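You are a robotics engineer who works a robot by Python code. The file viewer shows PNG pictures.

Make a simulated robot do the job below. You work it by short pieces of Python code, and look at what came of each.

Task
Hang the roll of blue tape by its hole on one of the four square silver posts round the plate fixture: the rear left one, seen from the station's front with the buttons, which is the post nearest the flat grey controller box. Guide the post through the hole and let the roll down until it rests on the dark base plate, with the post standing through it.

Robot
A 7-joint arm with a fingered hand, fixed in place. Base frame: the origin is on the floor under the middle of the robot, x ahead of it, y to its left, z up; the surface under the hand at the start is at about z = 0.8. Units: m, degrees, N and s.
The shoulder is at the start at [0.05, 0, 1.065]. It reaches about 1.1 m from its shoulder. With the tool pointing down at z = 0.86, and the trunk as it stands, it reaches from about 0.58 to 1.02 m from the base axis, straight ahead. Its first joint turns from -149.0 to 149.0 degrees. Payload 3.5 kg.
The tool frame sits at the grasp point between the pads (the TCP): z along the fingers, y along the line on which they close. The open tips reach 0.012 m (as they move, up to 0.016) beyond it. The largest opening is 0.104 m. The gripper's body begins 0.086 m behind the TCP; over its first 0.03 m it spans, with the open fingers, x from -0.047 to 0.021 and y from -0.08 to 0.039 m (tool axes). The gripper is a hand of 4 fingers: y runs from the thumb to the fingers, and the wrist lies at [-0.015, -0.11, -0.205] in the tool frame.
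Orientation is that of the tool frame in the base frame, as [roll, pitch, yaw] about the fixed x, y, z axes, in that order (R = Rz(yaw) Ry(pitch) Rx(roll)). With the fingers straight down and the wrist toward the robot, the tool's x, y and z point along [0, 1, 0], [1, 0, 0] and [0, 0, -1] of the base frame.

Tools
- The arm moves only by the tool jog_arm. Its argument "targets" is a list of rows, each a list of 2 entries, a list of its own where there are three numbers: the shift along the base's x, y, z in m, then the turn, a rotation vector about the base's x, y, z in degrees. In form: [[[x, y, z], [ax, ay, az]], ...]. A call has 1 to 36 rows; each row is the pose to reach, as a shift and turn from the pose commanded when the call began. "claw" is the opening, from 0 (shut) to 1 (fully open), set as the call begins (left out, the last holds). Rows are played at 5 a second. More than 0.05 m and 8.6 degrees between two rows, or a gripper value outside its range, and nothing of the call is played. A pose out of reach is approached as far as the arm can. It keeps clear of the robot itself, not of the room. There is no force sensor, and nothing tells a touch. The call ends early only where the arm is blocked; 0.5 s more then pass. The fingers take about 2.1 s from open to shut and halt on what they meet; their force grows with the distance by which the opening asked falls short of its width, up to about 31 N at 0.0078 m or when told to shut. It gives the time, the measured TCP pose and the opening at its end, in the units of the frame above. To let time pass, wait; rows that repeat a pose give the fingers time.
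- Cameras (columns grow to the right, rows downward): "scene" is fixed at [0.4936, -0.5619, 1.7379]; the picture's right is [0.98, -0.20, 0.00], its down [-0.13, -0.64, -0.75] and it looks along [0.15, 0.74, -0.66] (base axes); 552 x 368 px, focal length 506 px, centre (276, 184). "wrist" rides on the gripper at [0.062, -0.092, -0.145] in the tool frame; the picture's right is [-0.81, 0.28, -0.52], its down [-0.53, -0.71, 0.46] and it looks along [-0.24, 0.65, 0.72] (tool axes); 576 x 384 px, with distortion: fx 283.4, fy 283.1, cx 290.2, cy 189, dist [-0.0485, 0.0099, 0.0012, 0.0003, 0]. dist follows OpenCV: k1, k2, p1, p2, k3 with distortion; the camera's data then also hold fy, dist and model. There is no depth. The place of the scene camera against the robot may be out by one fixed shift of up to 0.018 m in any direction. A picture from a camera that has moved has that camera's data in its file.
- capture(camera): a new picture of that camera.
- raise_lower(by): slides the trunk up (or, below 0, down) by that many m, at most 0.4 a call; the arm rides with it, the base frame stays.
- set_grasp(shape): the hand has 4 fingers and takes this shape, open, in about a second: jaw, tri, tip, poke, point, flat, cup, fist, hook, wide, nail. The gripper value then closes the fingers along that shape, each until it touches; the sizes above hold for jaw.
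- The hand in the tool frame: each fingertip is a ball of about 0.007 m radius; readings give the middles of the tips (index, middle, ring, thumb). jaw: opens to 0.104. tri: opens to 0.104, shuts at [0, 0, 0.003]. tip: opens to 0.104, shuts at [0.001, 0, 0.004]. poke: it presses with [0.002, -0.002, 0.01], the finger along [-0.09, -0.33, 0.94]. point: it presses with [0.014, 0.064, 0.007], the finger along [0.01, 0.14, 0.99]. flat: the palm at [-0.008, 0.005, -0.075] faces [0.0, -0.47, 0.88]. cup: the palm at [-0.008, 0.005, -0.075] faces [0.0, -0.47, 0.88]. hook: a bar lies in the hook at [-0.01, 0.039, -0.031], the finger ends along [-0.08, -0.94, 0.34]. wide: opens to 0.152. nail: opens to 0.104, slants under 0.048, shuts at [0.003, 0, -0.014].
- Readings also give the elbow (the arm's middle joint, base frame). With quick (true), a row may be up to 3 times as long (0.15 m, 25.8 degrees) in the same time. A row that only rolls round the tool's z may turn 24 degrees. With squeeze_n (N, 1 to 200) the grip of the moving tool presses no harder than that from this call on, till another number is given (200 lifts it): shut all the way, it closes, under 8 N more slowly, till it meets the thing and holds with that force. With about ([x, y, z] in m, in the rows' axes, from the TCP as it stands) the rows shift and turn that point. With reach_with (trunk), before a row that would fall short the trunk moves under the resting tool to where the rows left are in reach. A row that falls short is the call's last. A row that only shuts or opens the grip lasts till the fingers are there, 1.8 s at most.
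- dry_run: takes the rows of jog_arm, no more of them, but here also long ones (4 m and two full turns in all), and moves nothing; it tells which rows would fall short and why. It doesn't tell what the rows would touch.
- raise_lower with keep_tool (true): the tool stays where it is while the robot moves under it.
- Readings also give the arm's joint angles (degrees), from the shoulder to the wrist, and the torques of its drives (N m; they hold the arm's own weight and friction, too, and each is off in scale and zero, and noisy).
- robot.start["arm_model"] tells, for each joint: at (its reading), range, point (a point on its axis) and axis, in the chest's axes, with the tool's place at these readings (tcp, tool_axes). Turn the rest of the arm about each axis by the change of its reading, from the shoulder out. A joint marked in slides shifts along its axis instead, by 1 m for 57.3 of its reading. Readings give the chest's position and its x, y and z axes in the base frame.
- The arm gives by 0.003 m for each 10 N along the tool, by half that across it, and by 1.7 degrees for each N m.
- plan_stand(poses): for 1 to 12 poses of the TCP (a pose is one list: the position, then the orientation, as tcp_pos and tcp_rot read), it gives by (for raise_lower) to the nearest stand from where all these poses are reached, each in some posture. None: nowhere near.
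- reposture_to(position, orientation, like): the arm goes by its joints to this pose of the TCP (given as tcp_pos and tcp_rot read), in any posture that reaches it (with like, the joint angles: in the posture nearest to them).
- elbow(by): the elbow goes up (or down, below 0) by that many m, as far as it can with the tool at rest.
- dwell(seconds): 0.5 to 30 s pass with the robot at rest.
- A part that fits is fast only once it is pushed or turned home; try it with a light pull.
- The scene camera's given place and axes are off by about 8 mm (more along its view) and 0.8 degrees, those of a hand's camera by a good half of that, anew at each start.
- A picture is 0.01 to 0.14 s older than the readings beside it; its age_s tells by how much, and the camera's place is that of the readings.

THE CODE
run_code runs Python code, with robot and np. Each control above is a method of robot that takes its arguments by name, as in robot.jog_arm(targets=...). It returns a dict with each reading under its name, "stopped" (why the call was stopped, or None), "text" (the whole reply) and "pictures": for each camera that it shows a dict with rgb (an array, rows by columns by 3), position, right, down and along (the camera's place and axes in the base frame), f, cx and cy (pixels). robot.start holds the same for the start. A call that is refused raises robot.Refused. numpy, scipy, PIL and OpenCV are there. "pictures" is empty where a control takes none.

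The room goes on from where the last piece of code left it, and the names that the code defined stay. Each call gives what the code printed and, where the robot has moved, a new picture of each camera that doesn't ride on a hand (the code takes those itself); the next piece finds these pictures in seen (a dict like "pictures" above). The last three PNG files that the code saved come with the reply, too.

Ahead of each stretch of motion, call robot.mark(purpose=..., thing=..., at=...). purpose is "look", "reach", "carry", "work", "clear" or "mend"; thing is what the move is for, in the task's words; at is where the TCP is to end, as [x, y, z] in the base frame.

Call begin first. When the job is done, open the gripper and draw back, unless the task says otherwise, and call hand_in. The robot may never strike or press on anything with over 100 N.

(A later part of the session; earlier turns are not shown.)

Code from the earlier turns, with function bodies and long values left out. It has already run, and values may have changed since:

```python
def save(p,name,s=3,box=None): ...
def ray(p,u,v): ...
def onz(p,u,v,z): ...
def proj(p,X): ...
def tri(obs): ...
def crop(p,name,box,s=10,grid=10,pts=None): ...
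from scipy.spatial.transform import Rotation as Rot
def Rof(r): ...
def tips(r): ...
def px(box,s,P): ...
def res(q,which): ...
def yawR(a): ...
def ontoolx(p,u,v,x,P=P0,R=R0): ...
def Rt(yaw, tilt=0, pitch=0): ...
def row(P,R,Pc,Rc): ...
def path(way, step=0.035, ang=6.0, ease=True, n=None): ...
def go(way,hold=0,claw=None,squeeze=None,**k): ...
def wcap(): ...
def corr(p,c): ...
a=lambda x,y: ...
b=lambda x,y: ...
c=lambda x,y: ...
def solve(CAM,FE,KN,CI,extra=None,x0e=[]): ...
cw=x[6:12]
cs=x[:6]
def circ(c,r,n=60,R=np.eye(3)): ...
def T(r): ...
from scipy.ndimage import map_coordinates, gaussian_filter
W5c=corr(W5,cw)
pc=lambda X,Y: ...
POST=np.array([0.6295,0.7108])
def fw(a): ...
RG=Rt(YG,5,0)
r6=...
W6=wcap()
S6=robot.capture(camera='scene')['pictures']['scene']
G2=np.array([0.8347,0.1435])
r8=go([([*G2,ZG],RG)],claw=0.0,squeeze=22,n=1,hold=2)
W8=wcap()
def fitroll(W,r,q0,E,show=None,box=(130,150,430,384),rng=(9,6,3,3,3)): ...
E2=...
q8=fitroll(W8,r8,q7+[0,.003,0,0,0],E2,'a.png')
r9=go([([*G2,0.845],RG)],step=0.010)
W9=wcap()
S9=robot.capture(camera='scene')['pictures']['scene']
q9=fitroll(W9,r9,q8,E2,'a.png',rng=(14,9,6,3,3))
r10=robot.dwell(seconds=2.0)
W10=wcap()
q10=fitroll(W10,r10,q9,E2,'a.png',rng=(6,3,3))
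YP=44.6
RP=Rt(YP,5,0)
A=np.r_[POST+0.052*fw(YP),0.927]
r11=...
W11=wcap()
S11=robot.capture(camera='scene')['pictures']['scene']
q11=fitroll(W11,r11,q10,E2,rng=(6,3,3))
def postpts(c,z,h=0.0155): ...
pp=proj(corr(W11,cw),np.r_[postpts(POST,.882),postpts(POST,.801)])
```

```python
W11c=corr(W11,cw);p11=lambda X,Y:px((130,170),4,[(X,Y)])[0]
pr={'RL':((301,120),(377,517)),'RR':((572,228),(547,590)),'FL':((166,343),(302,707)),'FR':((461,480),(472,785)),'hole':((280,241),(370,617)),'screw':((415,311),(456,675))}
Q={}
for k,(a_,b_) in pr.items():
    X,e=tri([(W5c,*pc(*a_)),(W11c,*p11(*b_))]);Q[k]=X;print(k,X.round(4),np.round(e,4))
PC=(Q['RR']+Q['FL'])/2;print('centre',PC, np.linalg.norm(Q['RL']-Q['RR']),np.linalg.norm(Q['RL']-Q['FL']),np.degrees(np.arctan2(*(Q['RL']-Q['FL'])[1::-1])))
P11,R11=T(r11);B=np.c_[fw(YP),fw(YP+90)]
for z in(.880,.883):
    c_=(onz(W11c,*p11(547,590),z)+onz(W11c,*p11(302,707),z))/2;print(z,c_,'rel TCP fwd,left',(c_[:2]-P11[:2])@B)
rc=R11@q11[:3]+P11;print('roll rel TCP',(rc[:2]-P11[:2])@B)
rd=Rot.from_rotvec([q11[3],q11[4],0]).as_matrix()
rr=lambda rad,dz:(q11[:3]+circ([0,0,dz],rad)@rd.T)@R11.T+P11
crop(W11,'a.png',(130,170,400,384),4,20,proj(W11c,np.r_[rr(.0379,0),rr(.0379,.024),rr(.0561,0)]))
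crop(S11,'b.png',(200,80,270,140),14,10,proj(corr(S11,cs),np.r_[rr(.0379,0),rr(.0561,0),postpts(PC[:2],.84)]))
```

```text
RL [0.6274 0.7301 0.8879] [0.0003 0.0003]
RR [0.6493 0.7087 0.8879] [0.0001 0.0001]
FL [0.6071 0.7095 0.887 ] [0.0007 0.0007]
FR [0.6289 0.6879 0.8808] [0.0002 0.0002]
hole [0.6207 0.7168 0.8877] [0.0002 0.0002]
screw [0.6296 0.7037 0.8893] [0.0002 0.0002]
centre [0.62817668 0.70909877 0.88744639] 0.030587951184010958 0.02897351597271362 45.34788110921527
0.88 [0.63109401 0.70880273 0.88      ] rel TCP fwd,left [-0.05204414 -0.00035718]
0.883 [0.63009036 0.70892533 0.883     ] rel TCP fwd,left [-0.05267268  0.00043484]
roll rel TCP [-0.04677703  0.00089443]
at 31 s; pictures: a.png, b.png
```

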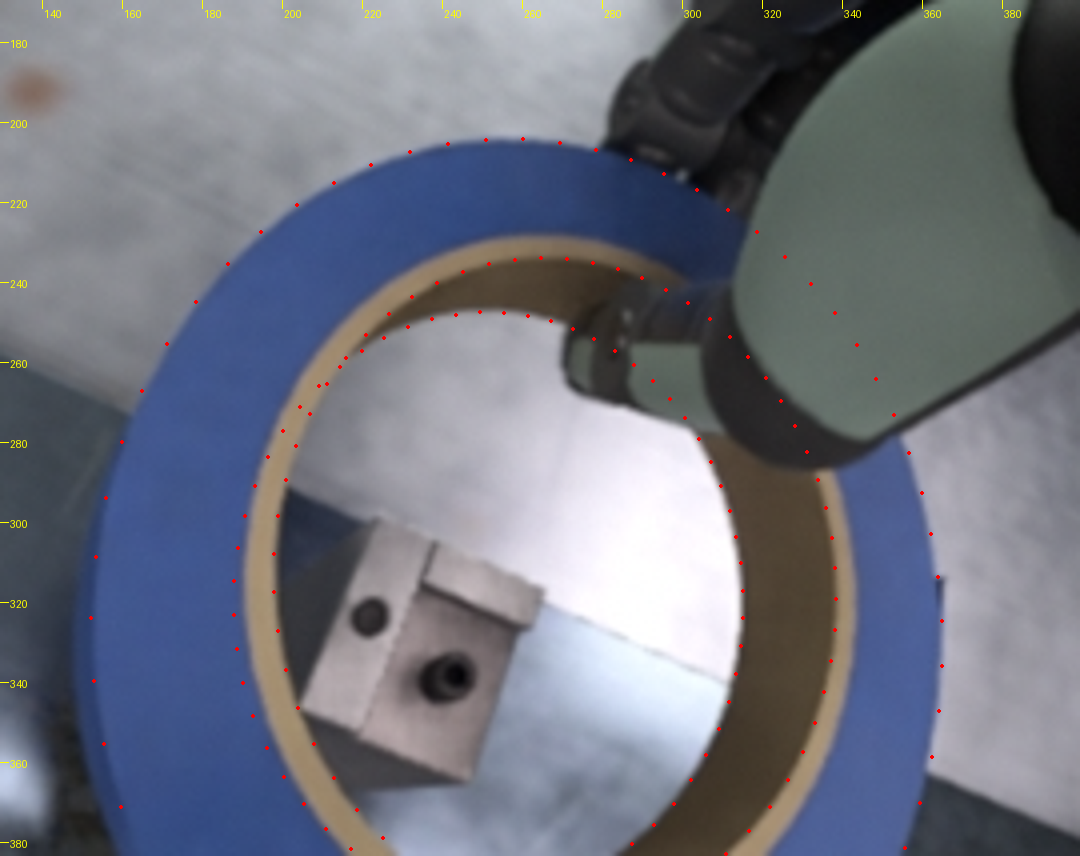

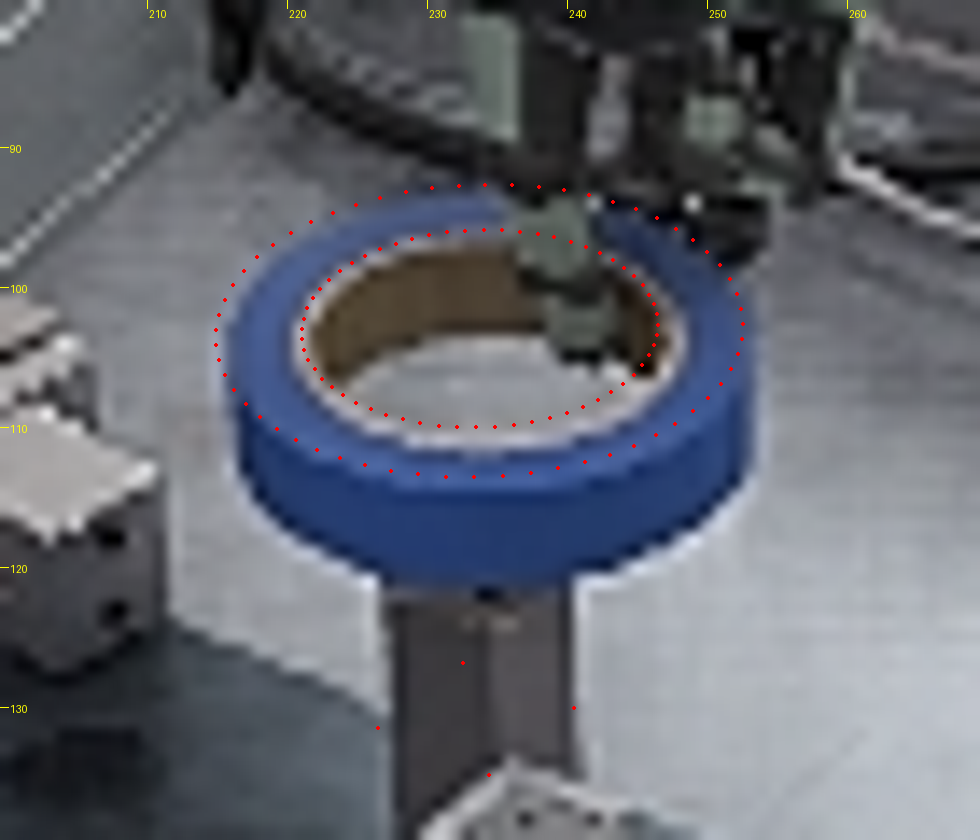

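```python
D=np.array([0.6716,0.7528])
robot.mark(purpose='carry',thing='roll of blue tape',at=[*D,0.862])
r12=go([([*(0.5*(D+A[:2])),0.895],RP),([*D,0.862],RP)],step=0.012)
W12=wcap();S12=robot.capture(camera='scene')['pictures']['scene']
E3=[(0.0561,0,np.arange(10,76,4)),(0.0561,0,np.arange(150,200,4)),(0.0409,0,np.arange(-40,85,4))]
q12=fitroll(W12,r12,q11,E3,rng=(4,3,3))
PC=np.array([.6285,.709])
pp=proj(corr(W12,cw),postpts(PC,.887,.015));print(pp, (PC-np.array(r12['tcp_pos'][:2]))@B)
crop(W12,'a.png',(130,170,430,384),4,20,pp)
crop(S12,'b.png',(190,70,300,160),10,10)
```

```text
7 rows; stopped None
clock: 32.6
tcp_pos: [0.672, 0.753, 0.8625]
tcp_rot: [180.0, -5.0, 134.8]
grip_width: 0.0081
shape: tri
fingertips: [[0.0104, 0.0096, 0.0043], [-0.0066, 0.0122, 0.0036], [-0.0244, -0.0035, -0.0661], [0.001, -0.0137, 0.0035]]
joint angles: [-48.9, 90.2, 12.9, 13.6, 1.9, -52.9, 5.3]
joint torques: [0.26, 25.91, 0.4, -0.32, -0.08, 0.94, 0.15]
elbow: [0.5506, 0.5717, 1.065]
joints allow a turn about the tool's z of: [20.0, -20.0]
trunk travel left (down, up): [-0.55, 0.16]
chest position: [-0.0005, 0.0018, 1.064]
chest axes: [[1.0, 0.0, 0.0002], [0.0, 1.0, -0.0015], [-0.0002, 0.0015, 1.0]]
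err [0.0004 0.0002 0.0005]
top centre tool [-0.0009 -0.046  -0.009 ] rot [-2.  -3.9] rms 0.37 | base [0.6405 0.7194 0.8714] axis [ 0.011  0.038 -0.999]
[[262.14770334 288.08113279]
 [317.4561173  314.50100167]
 [302.09191106 386.82141511]
 [236.78499095 360.26473174]] [-0.06186787 -0.00078549]
at 33 s; pictures: scene, a.png, b.png
```

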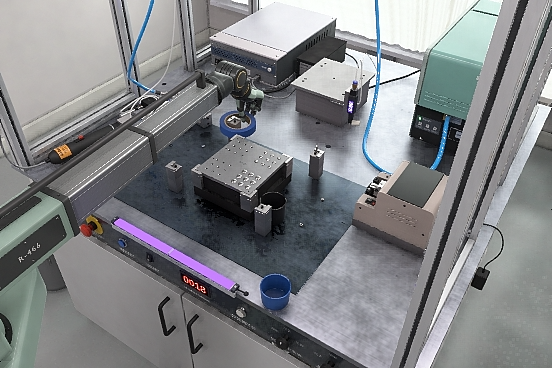

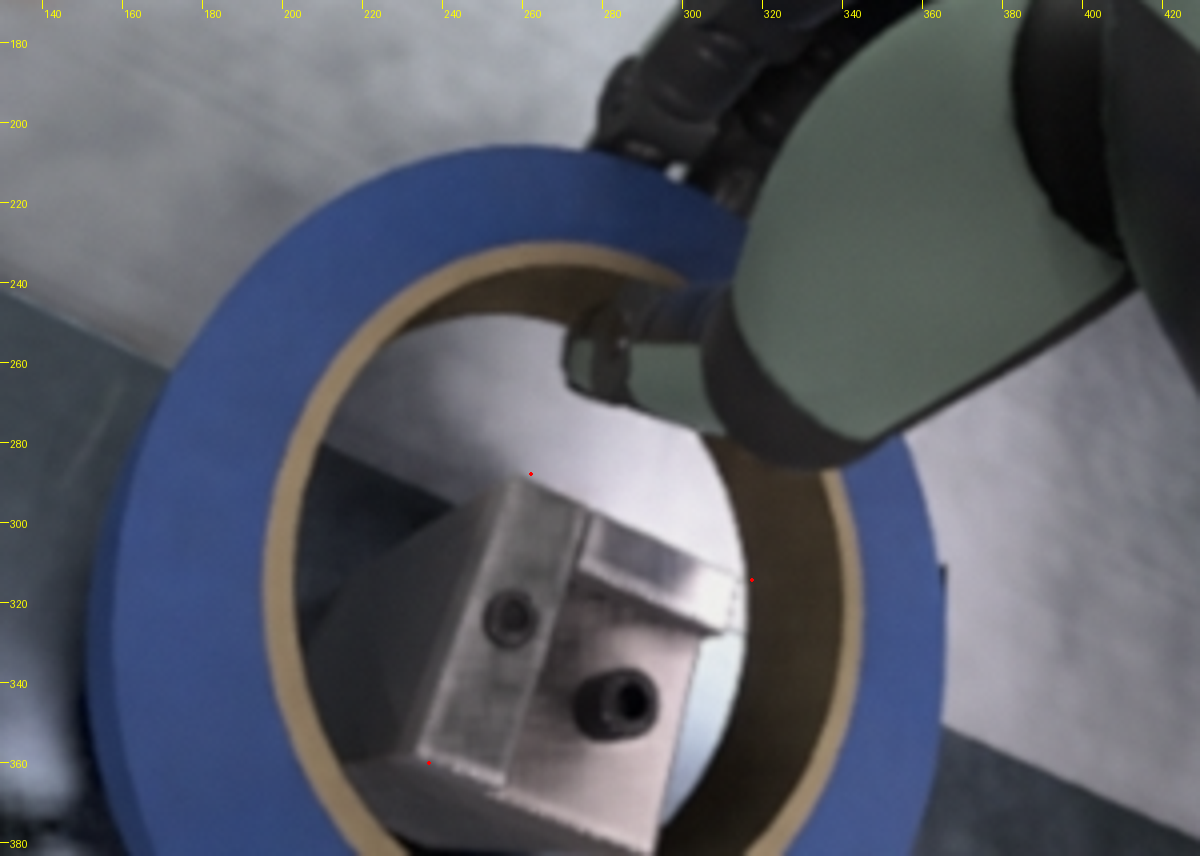

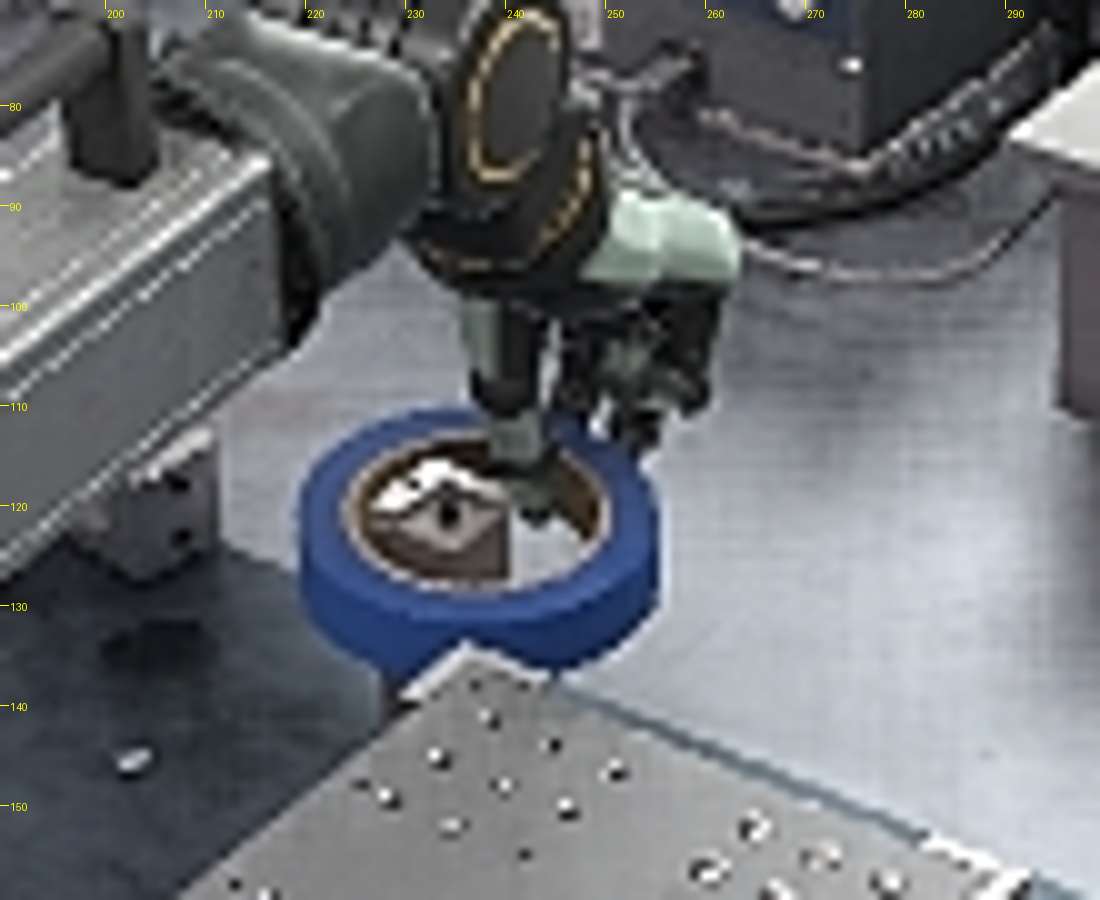

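```python
D2=D+0.001*fw(YP+90)
robot.mark(purpose='carry',thing='roll of blue tape',at=[*D2,0.8165])
r13=go([([*D2,0.8165],RP)],step=0.008)
W13=wcap();S13=robot.capture(camera='scene')['pictures']['scene']
q13=fitroll(W13,r13,q12,E3[:1]+[(0.0409,0,np.arange(-10,85,4)),(0.0561,0,np.arange(-30,-5,4))],rng=(4,3,3))
pp=proj(corr(W13,cw),postpts(PC,.887,.015))
crop(W13,'a.png',(110,130,470,384),3,20,pp)
crop(S13,'b.png',(190,80,300,170),10,10)
```

```text
8 rows; stopped None
clock: 34.6
tcp_pos: [0.6715, 0.7525, 0.8172]
tcp_rot: [-179.9, -4.9, 134.8]
grip_width: 0.0078
shape: tri
fingertips: [[0.0104, 0.0096, 0.0043], [-0.0083, 0.0123, 0.0039], [-0.0244, -0.0035, -0.0661], [0.001, -0.0137, 0.0035]]
joint angles: [-49.0, 87.1, 12.9, 13.6, 1.8, -49.9, 5.3]
joint torques: [1.32, 25.46, -1.5, -1.44, 0.02, 0.75, 0.1]
elbow: [0.5511, 0.5733, 1.0287]
joints allow a turn about the tool's z of: [20.0, -20.0]
trunk travel left (down, up): [-0.55, 0.16]
chest position: [-0.0006, 0.0017, 1.064]
chest axes: [[1.0, 0.0, 0.0003], [0.0, 1.0, -0.0015], [-0.0003, 0.0015, 1.0]]
err [ 0.0006 -0.001   0.0007]
top centre tool [ 0.0016 -0.0438 -0.0125] rot [-0.1 -7.5] rms 0.15 | base [0.6401 0.722  0.8299] axis [ 0.031 -0.032 -0.999]
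at 35 s; pictures: scene, a.png, b.png
```

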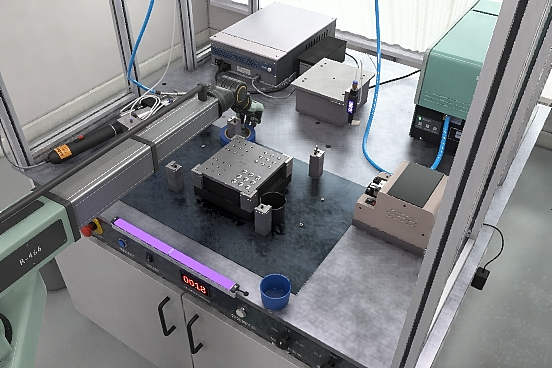

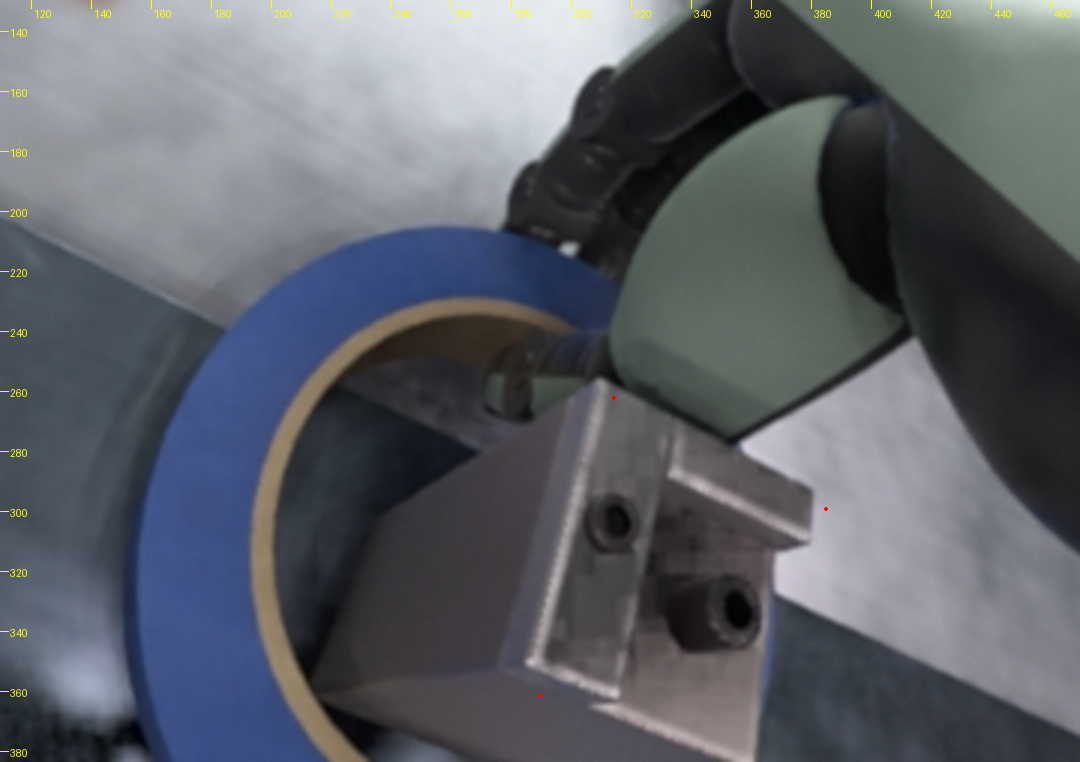

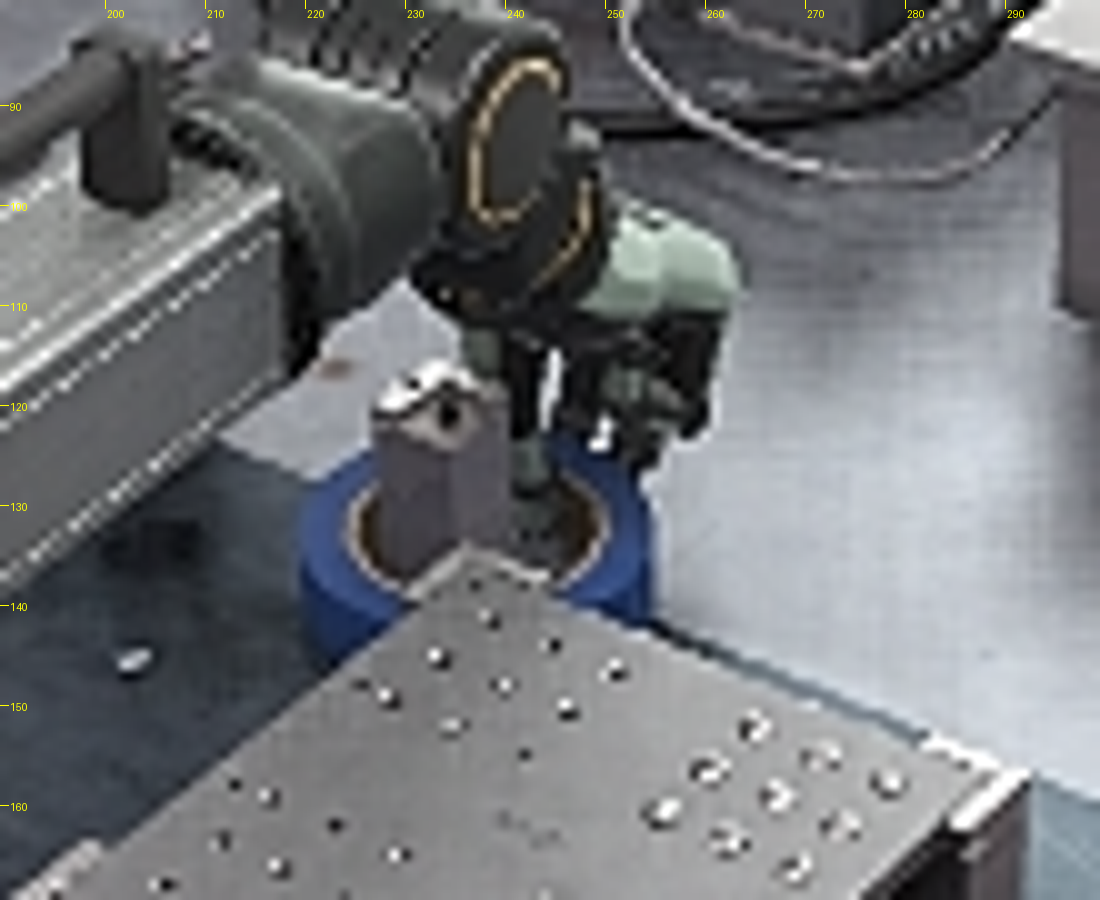

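```python
E4=[(0.0561,0,np.arange(0,80,4)),(0.0409,0,np.arange(-40,85,4))]
for nm,W_,r_ in(('on table',W8,r8),('hang',W10,r10),('above',W11,r11),('thread',W12,r12),('down',W13,r13)):
    g=gaussian_filter(W_['rgb'].astype(float),(.6,.6,0));d=g[...,2]-g[...,0]
    def edge(line,rng_):
        v=np.interp(np.arange(rng_[0],rng_[1],.1),np.arange(len(line)),line);gg=np.abs(np.gradient(gaussian_filter(v,8)));return round(rng_[0]+.1*np.argmax(gg),1)
    print(nm,'core edge: top',edge(d[:,262],(221,236)),'left320',edge(d[320],(186,200)),'left360',edge(d[360],(193,207)),'left378',edge(d[378],(201,218)),r_['tcp_pos'])
crop(W13,'a.png',(120,180,330,384),5,20)
```

```text
on table core edge: top 227.0 left320 194.5 left360 205.5 left378 216.7 [0.835, 0.1424, 0.8152]
hang core edge: top 228.8 left320 194.9 left360 205.2 left378 216.4 [0.8352, 0.144, 0.8449]
above core edge: top 228.4 left320 190.7 left360 200.8 left378 212.1 [0.6679, 0.7456, 0.9257]
thread core edge: top 230.2 left320 195.3 left360 204.5 left378 215.0 [0.672, 0.753, 0.8625]
down core edge: top 228.9 left320 193.2 left360 203.4 left378 214.7 [0.6715, 0.7525, 0.8172]
at 35 s; pictures: a.png
```

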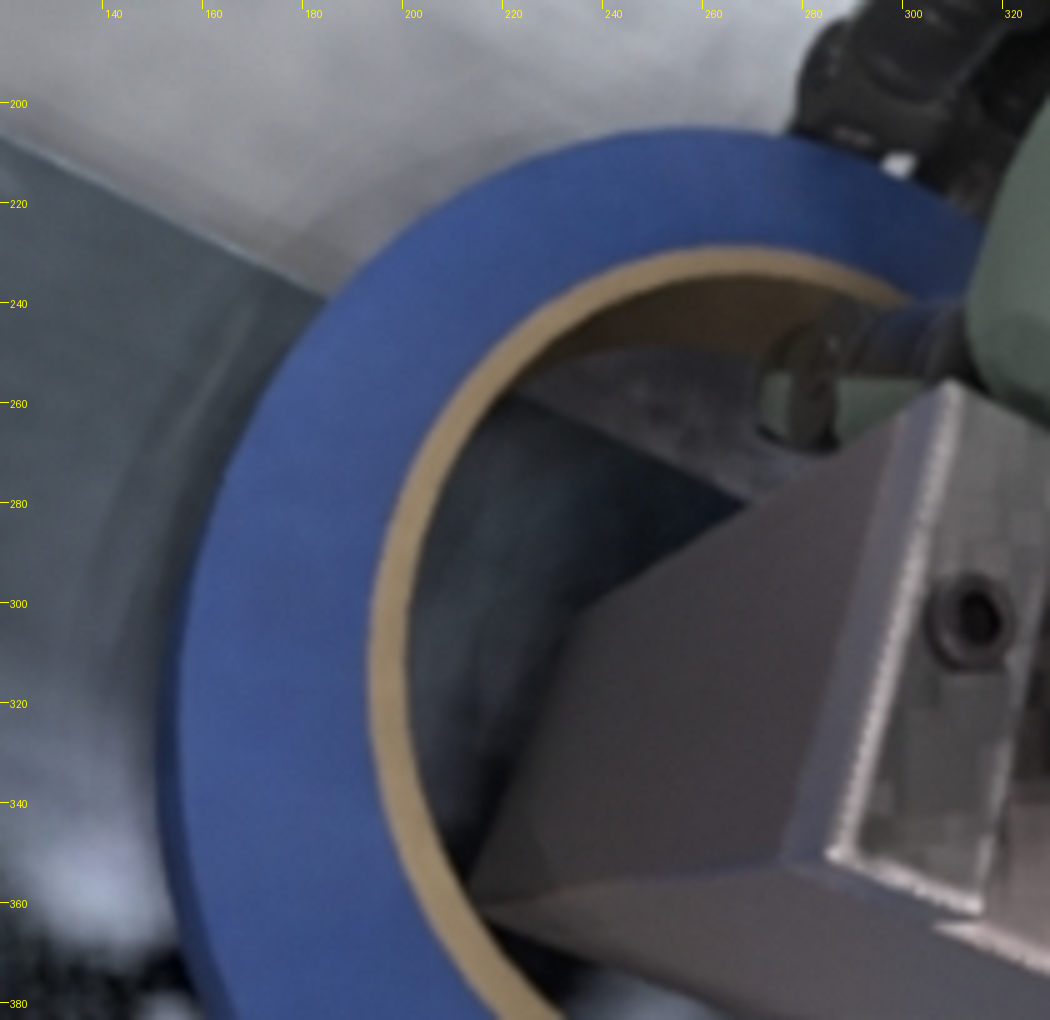

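```python
D3=D2+0.0032*fw(YP)
robot.mark(purpose='carry',thing='roll of blue tape',at=[*D2,0.815])
r14=go([([*D2,0.815],RP)],n=1)
robot.mark(purpose='clear',thing='roll of blue tape',at=[*D3,0.815])
r15=go([([*D3,0.815],RP)],claw=0.26,n=2,hold=1)
W15=wcap();S15=robot.capture(camera='scene')['pictures']['scene']
crop(W15,'a.png',(110,130,470,384),3,20,proj(corr(W15,cw),tips(r15)))
crop(S15,'b.png',(190,80,300,170),10,10)
```

```text
1 rows; stopped None
clock: 35.1
tcp_pos: [0.6709, 0.7528, 0.8164]
tcp_rot: [-179.9, -4.9, 134.8]
grip_width: 0.0078
shape: tri
fingertips: [[0.0104, 0.0096, 0.0043], [-0.0083, 0.0123, 0.0039], [-0.0244, -0.0035, -0.0661], [0.001, -0.0137, 0.0035]]
joint angles: [-48.9, 87.1, 12.9, 13.6, 1.8, -49.9, 5.3]
joint torques: [0.26, 25.04, -1.96, -1.88, -0.04, 0.86, 0.17]
elbow: [0.5514, 0.5722, 1.0273]
joints allow a turn about the tool's z of: [20.0, -20.0]
trunk travel left (down, up): [-0.55, 0.16]
chest position: [-0.0006, 0.0018, 1.064]
chest axes: [[1.0, 0.0, 0.0003], [0.0, 1.0, -0.0015], [-0.0003, 0.0015, 1.0]]
err [ 0.     -0.0007  0.0014]
3 rows; stopped None
clock: 36.2
tcp_pos: [0.674, 0.756, 0.8151]
tcp_rot: [-179.9, -5.0, 134.8]
grip_width: 0.0237
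shape: tri
fingertips: [[0.0105, 0.0194, 0.0039], [-0.0082, 0.0204, 0.0041], [-0.025, -0.0058, -0.0617], [0.0009, -0.0219, 0.0035]]
joint angles: [-48.9, 87.0, 13.2, 13.6, 1.9, -49.9, 5.2]
joint torques: [0.49, 25.62, -2.07, -1.55, 0.0, 0.86, 0.12]
elbow: [0.5546, 0.5774, 1.0268]
joints allow a turn about the tool's z of: [20.0, -10.0]
trunk travel left (down, up): [-0.55, 0.16]
chest position: [-0.0006, 0.0017, 1.0639]
chest axes: [[1.0, 0.0, 0.0003], [0.0, 1.0, -0.0014], [-0.0003, 0.0014, 1.0]]
err [0.0008 0.0002 0.0001]
at 36 s; pictures: scene, a.png, b.png
```

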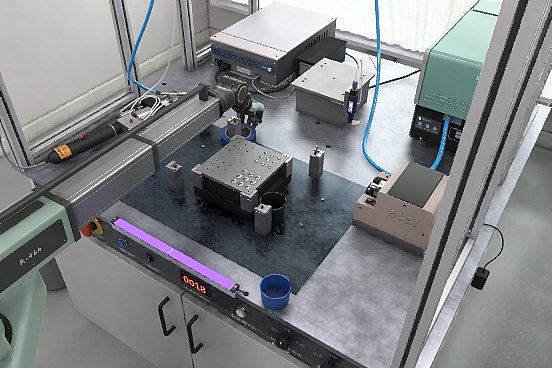

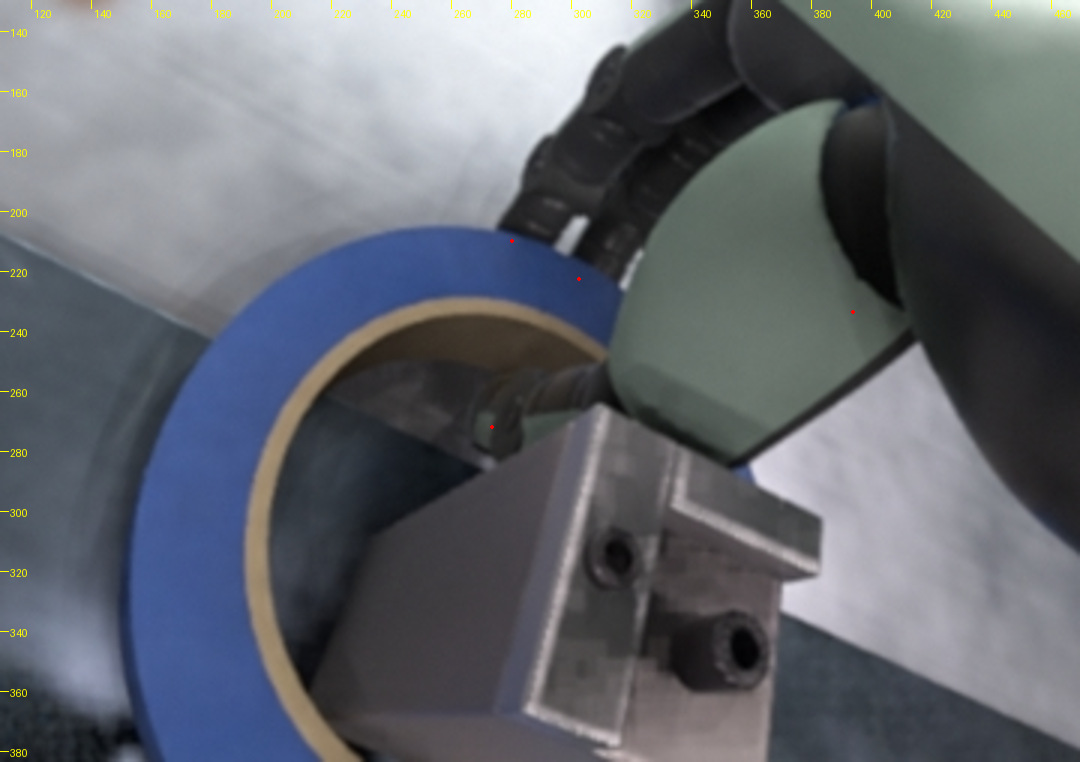

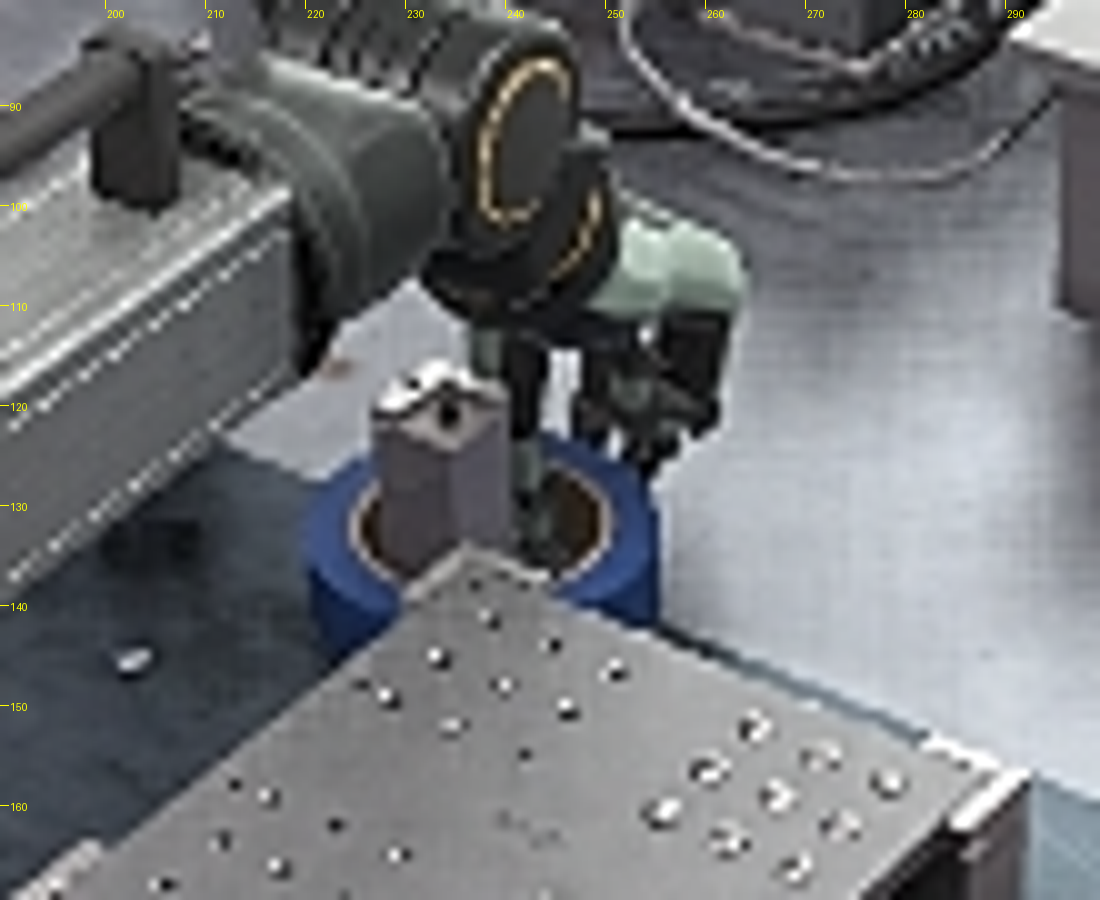

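```python
robot.mark(purpose='clear',thing='roll of blue tape',at=[*D3,0.925])
r16=go([([*D3,0.925],RP)],step=0.018)
W16=wcap();S16=robot.capture(camera='scene')['pictures']['scene']
save(W16,'a.png',2)
crop(S16,'b.png',(190,70,300,170),10,10)
```

```text
8 rows; stopped None
clock: 38.3
tcp_pos: [0.6723, 0.7547, 0.9254]
tcp_rot: [-179.9, -5.0, 134.6]
grip_width: 0.026
shape: tri
fingertips: [[0.0086, 0.0205, 0.0037], [-0.0087, 0.0221, 0.0045], [-0.0249, -0.0063, -0.056], [0.0005, -0.0217, 0.0021]]
joint angles: [-49.0, 94.3, 13.2, 13.6, 1.7, -57.1, 5.6]
joint torques: [0.6, 26.11, 3.11, 1.92, 0.0, 0.73, 0.07]
elbow: [0.551, 0.5801, 1.1223]
joints allow a turn about the tool's z of: [20.0, -10.0]
trunk travel left (down, up): [-0.55, 0.16]
chest position: [-0.0006, 0.0017, 1.064]
chest axes: [[1.0, 0.0, 0.0003], [0.0, 1.0, -0.0014], [-0.0003, 0.0014, 1.0]]
err [-0.0009 -0.0011  0.0004]
at 38 s; pictures: scene, a.png, b.png
```

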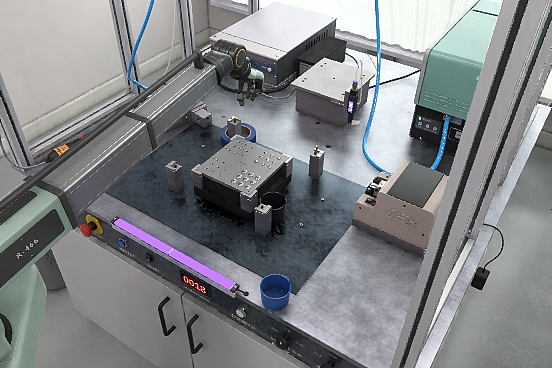

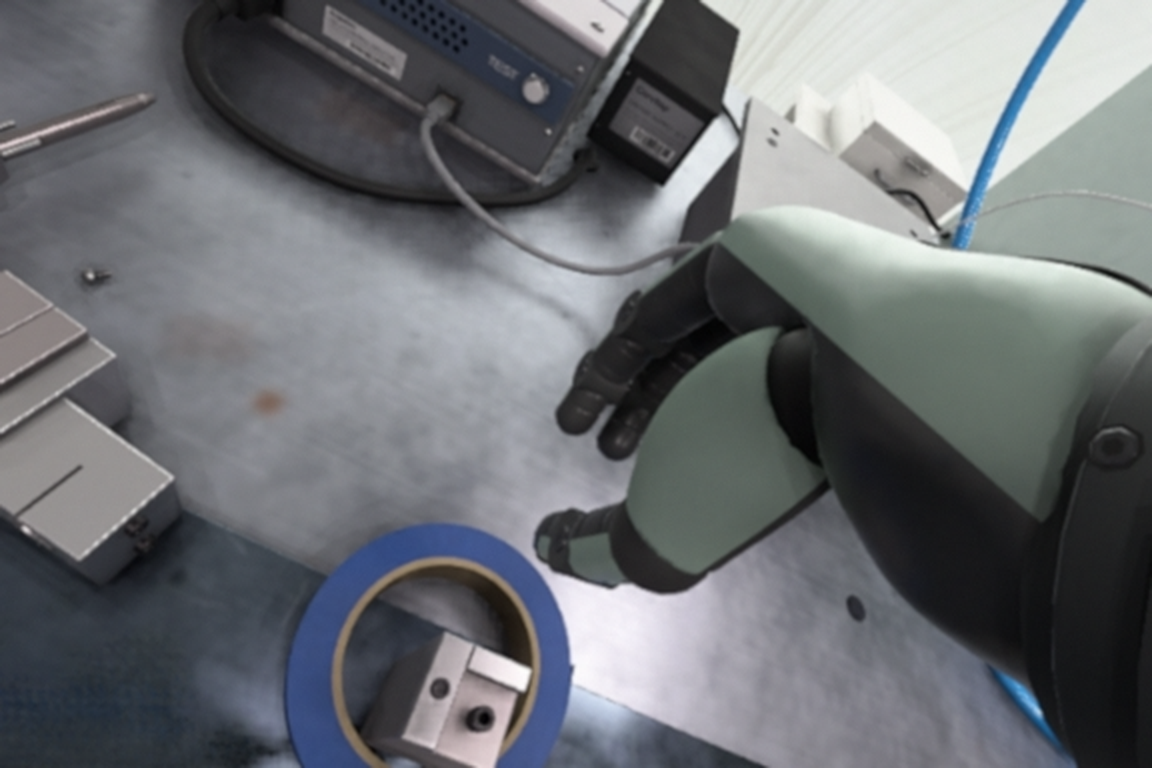

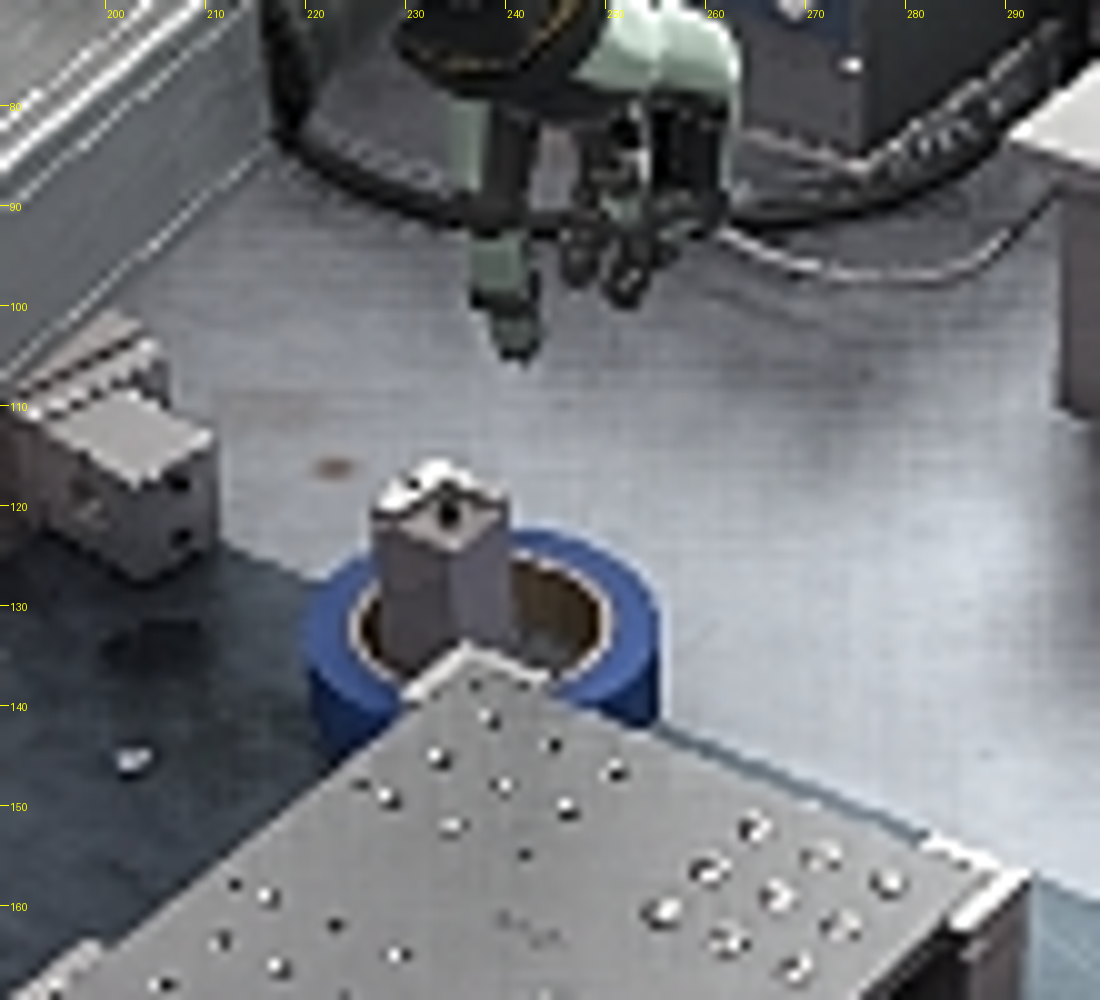

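```python
robot.mark(purpose='clear',thing='roll of blue tape',at=[0.60,0.62,1.0])
r17=go([([0.655,0.725,0.965],Rt(44.6,4)),([0.60,0.62,1.0],Rt(44.6,0))],claw=1.0,step=0.03)
W17=wcap();S17=robot.capture(camera='scene')['pictures']['scene']
W17c=corr(W17,cw)
cc=np.r_[PC+0.018*fw(YP),0.825];P_,R_=T(r17);n_=R_.T@[0,0,-1]
q17=fitroll(W17,r17,np.r_[R_.T@(cc-P_),-n_[1],n_[0]],[(0.0561,0,np.arange(10,170,6)),(0.0409,0,np.arange(-60,70,6)),(0.0409,0,np.arange(170,250,6))],'a.png',box=(140,110,340,290),rng=(4,3,2))
save(W17,'w.png',2);save(S17,'s.png',3)
```

```text
8 rows; stopped None
clock: 40.4
tcp_pos: [0.5998, 0.619, 0.9999]
tcp_rot: [180.0, 0.0, 134.6]
grip_width: 0.1033
shape: tri
fingertips: [[0.0085, 0.0535, 0.0039], [-0.0091, 0.0595, 0.0047], [-0.0249, -0.0063, -0.056], [-0.0002, -0.0599, 0.0012]]
joint angles: [-47.6, 101.2, 9.2, 9.7, -1.9, -64.1, 3.3]
joint torques: [0.91, 21.5, 7.05, 4.59, -0.05, 0.75, 0.07]
elbow: [0.4681, 0.4539, 1.1882]
joints allow a turn about the tool's z of: [100.0, -70.0]
trunk travel left (down, up): [-0.55, 0.16]
chest position: [-0.0007, 0.0016, 1.064]
chest axes: [[1.0, 0.0, 0.0004], [0.0, 1.0, -0.0013], [-0.0004, 0.0013, 1.0]]
err [-0.0002 -0.001  -0.0001]
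top centre tool [0.0453 0.0995 0.1688] rot [ 1.1 -0.1] rms 0.28 | base [0.6388 0.7211 0.8311] axis [-0.013 -0.015 -1.   ]
at 40 s; pictures: scene, a.png, w.png, s.png
```

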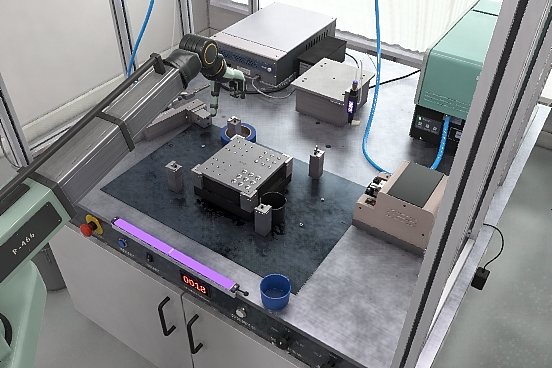

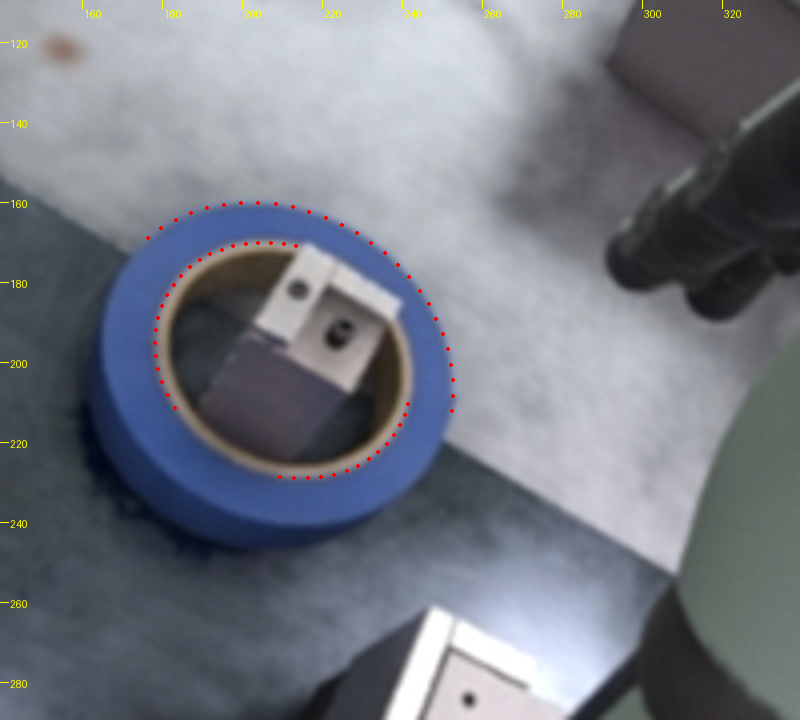

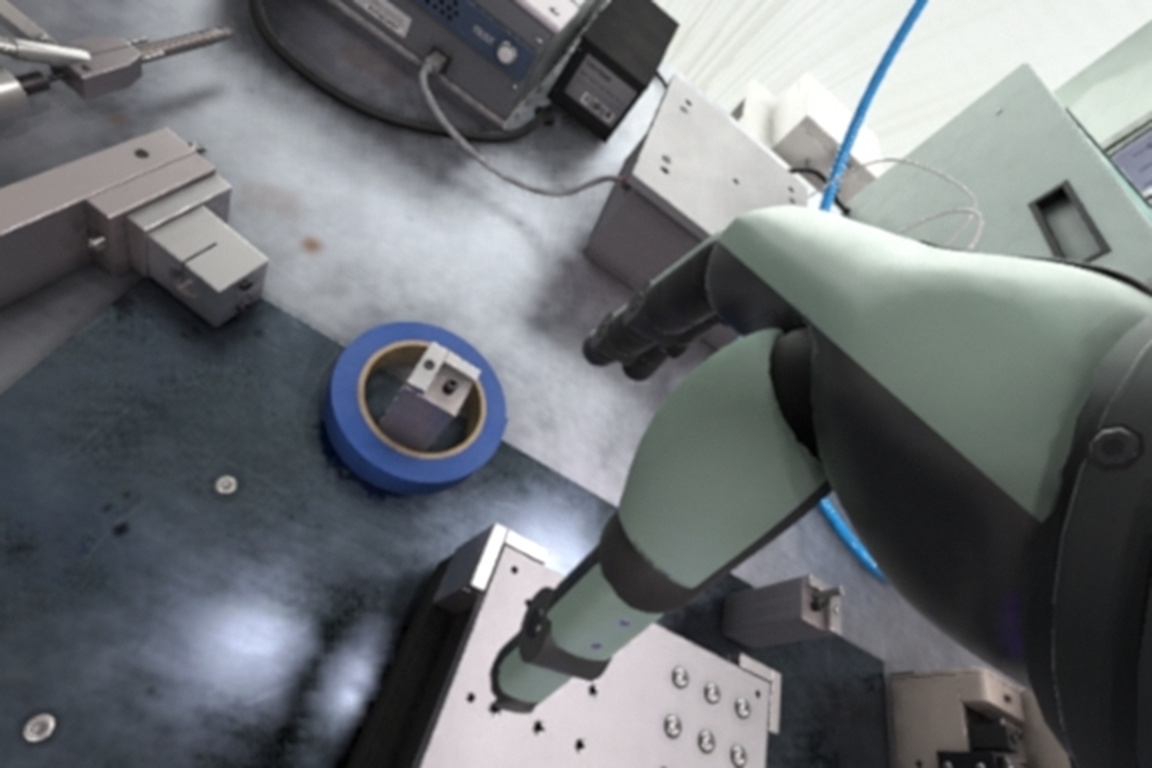

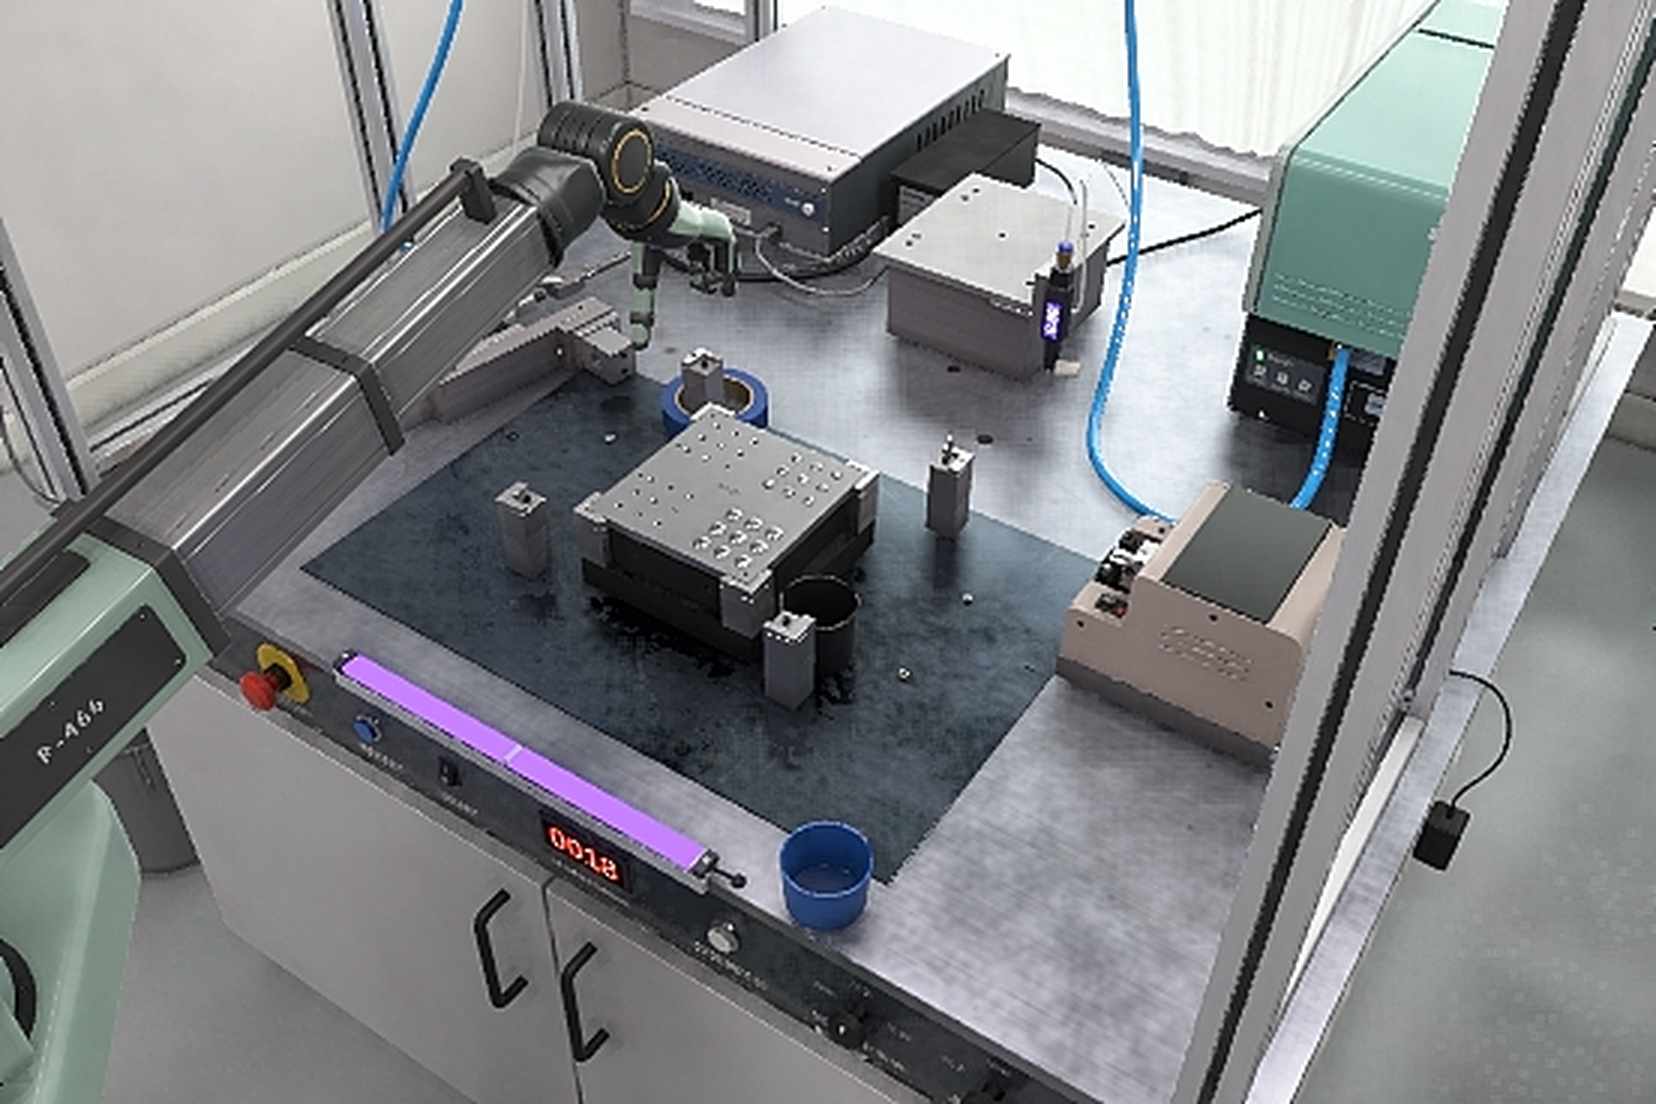

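Request:
hand_in()

```text
Handed in.
```

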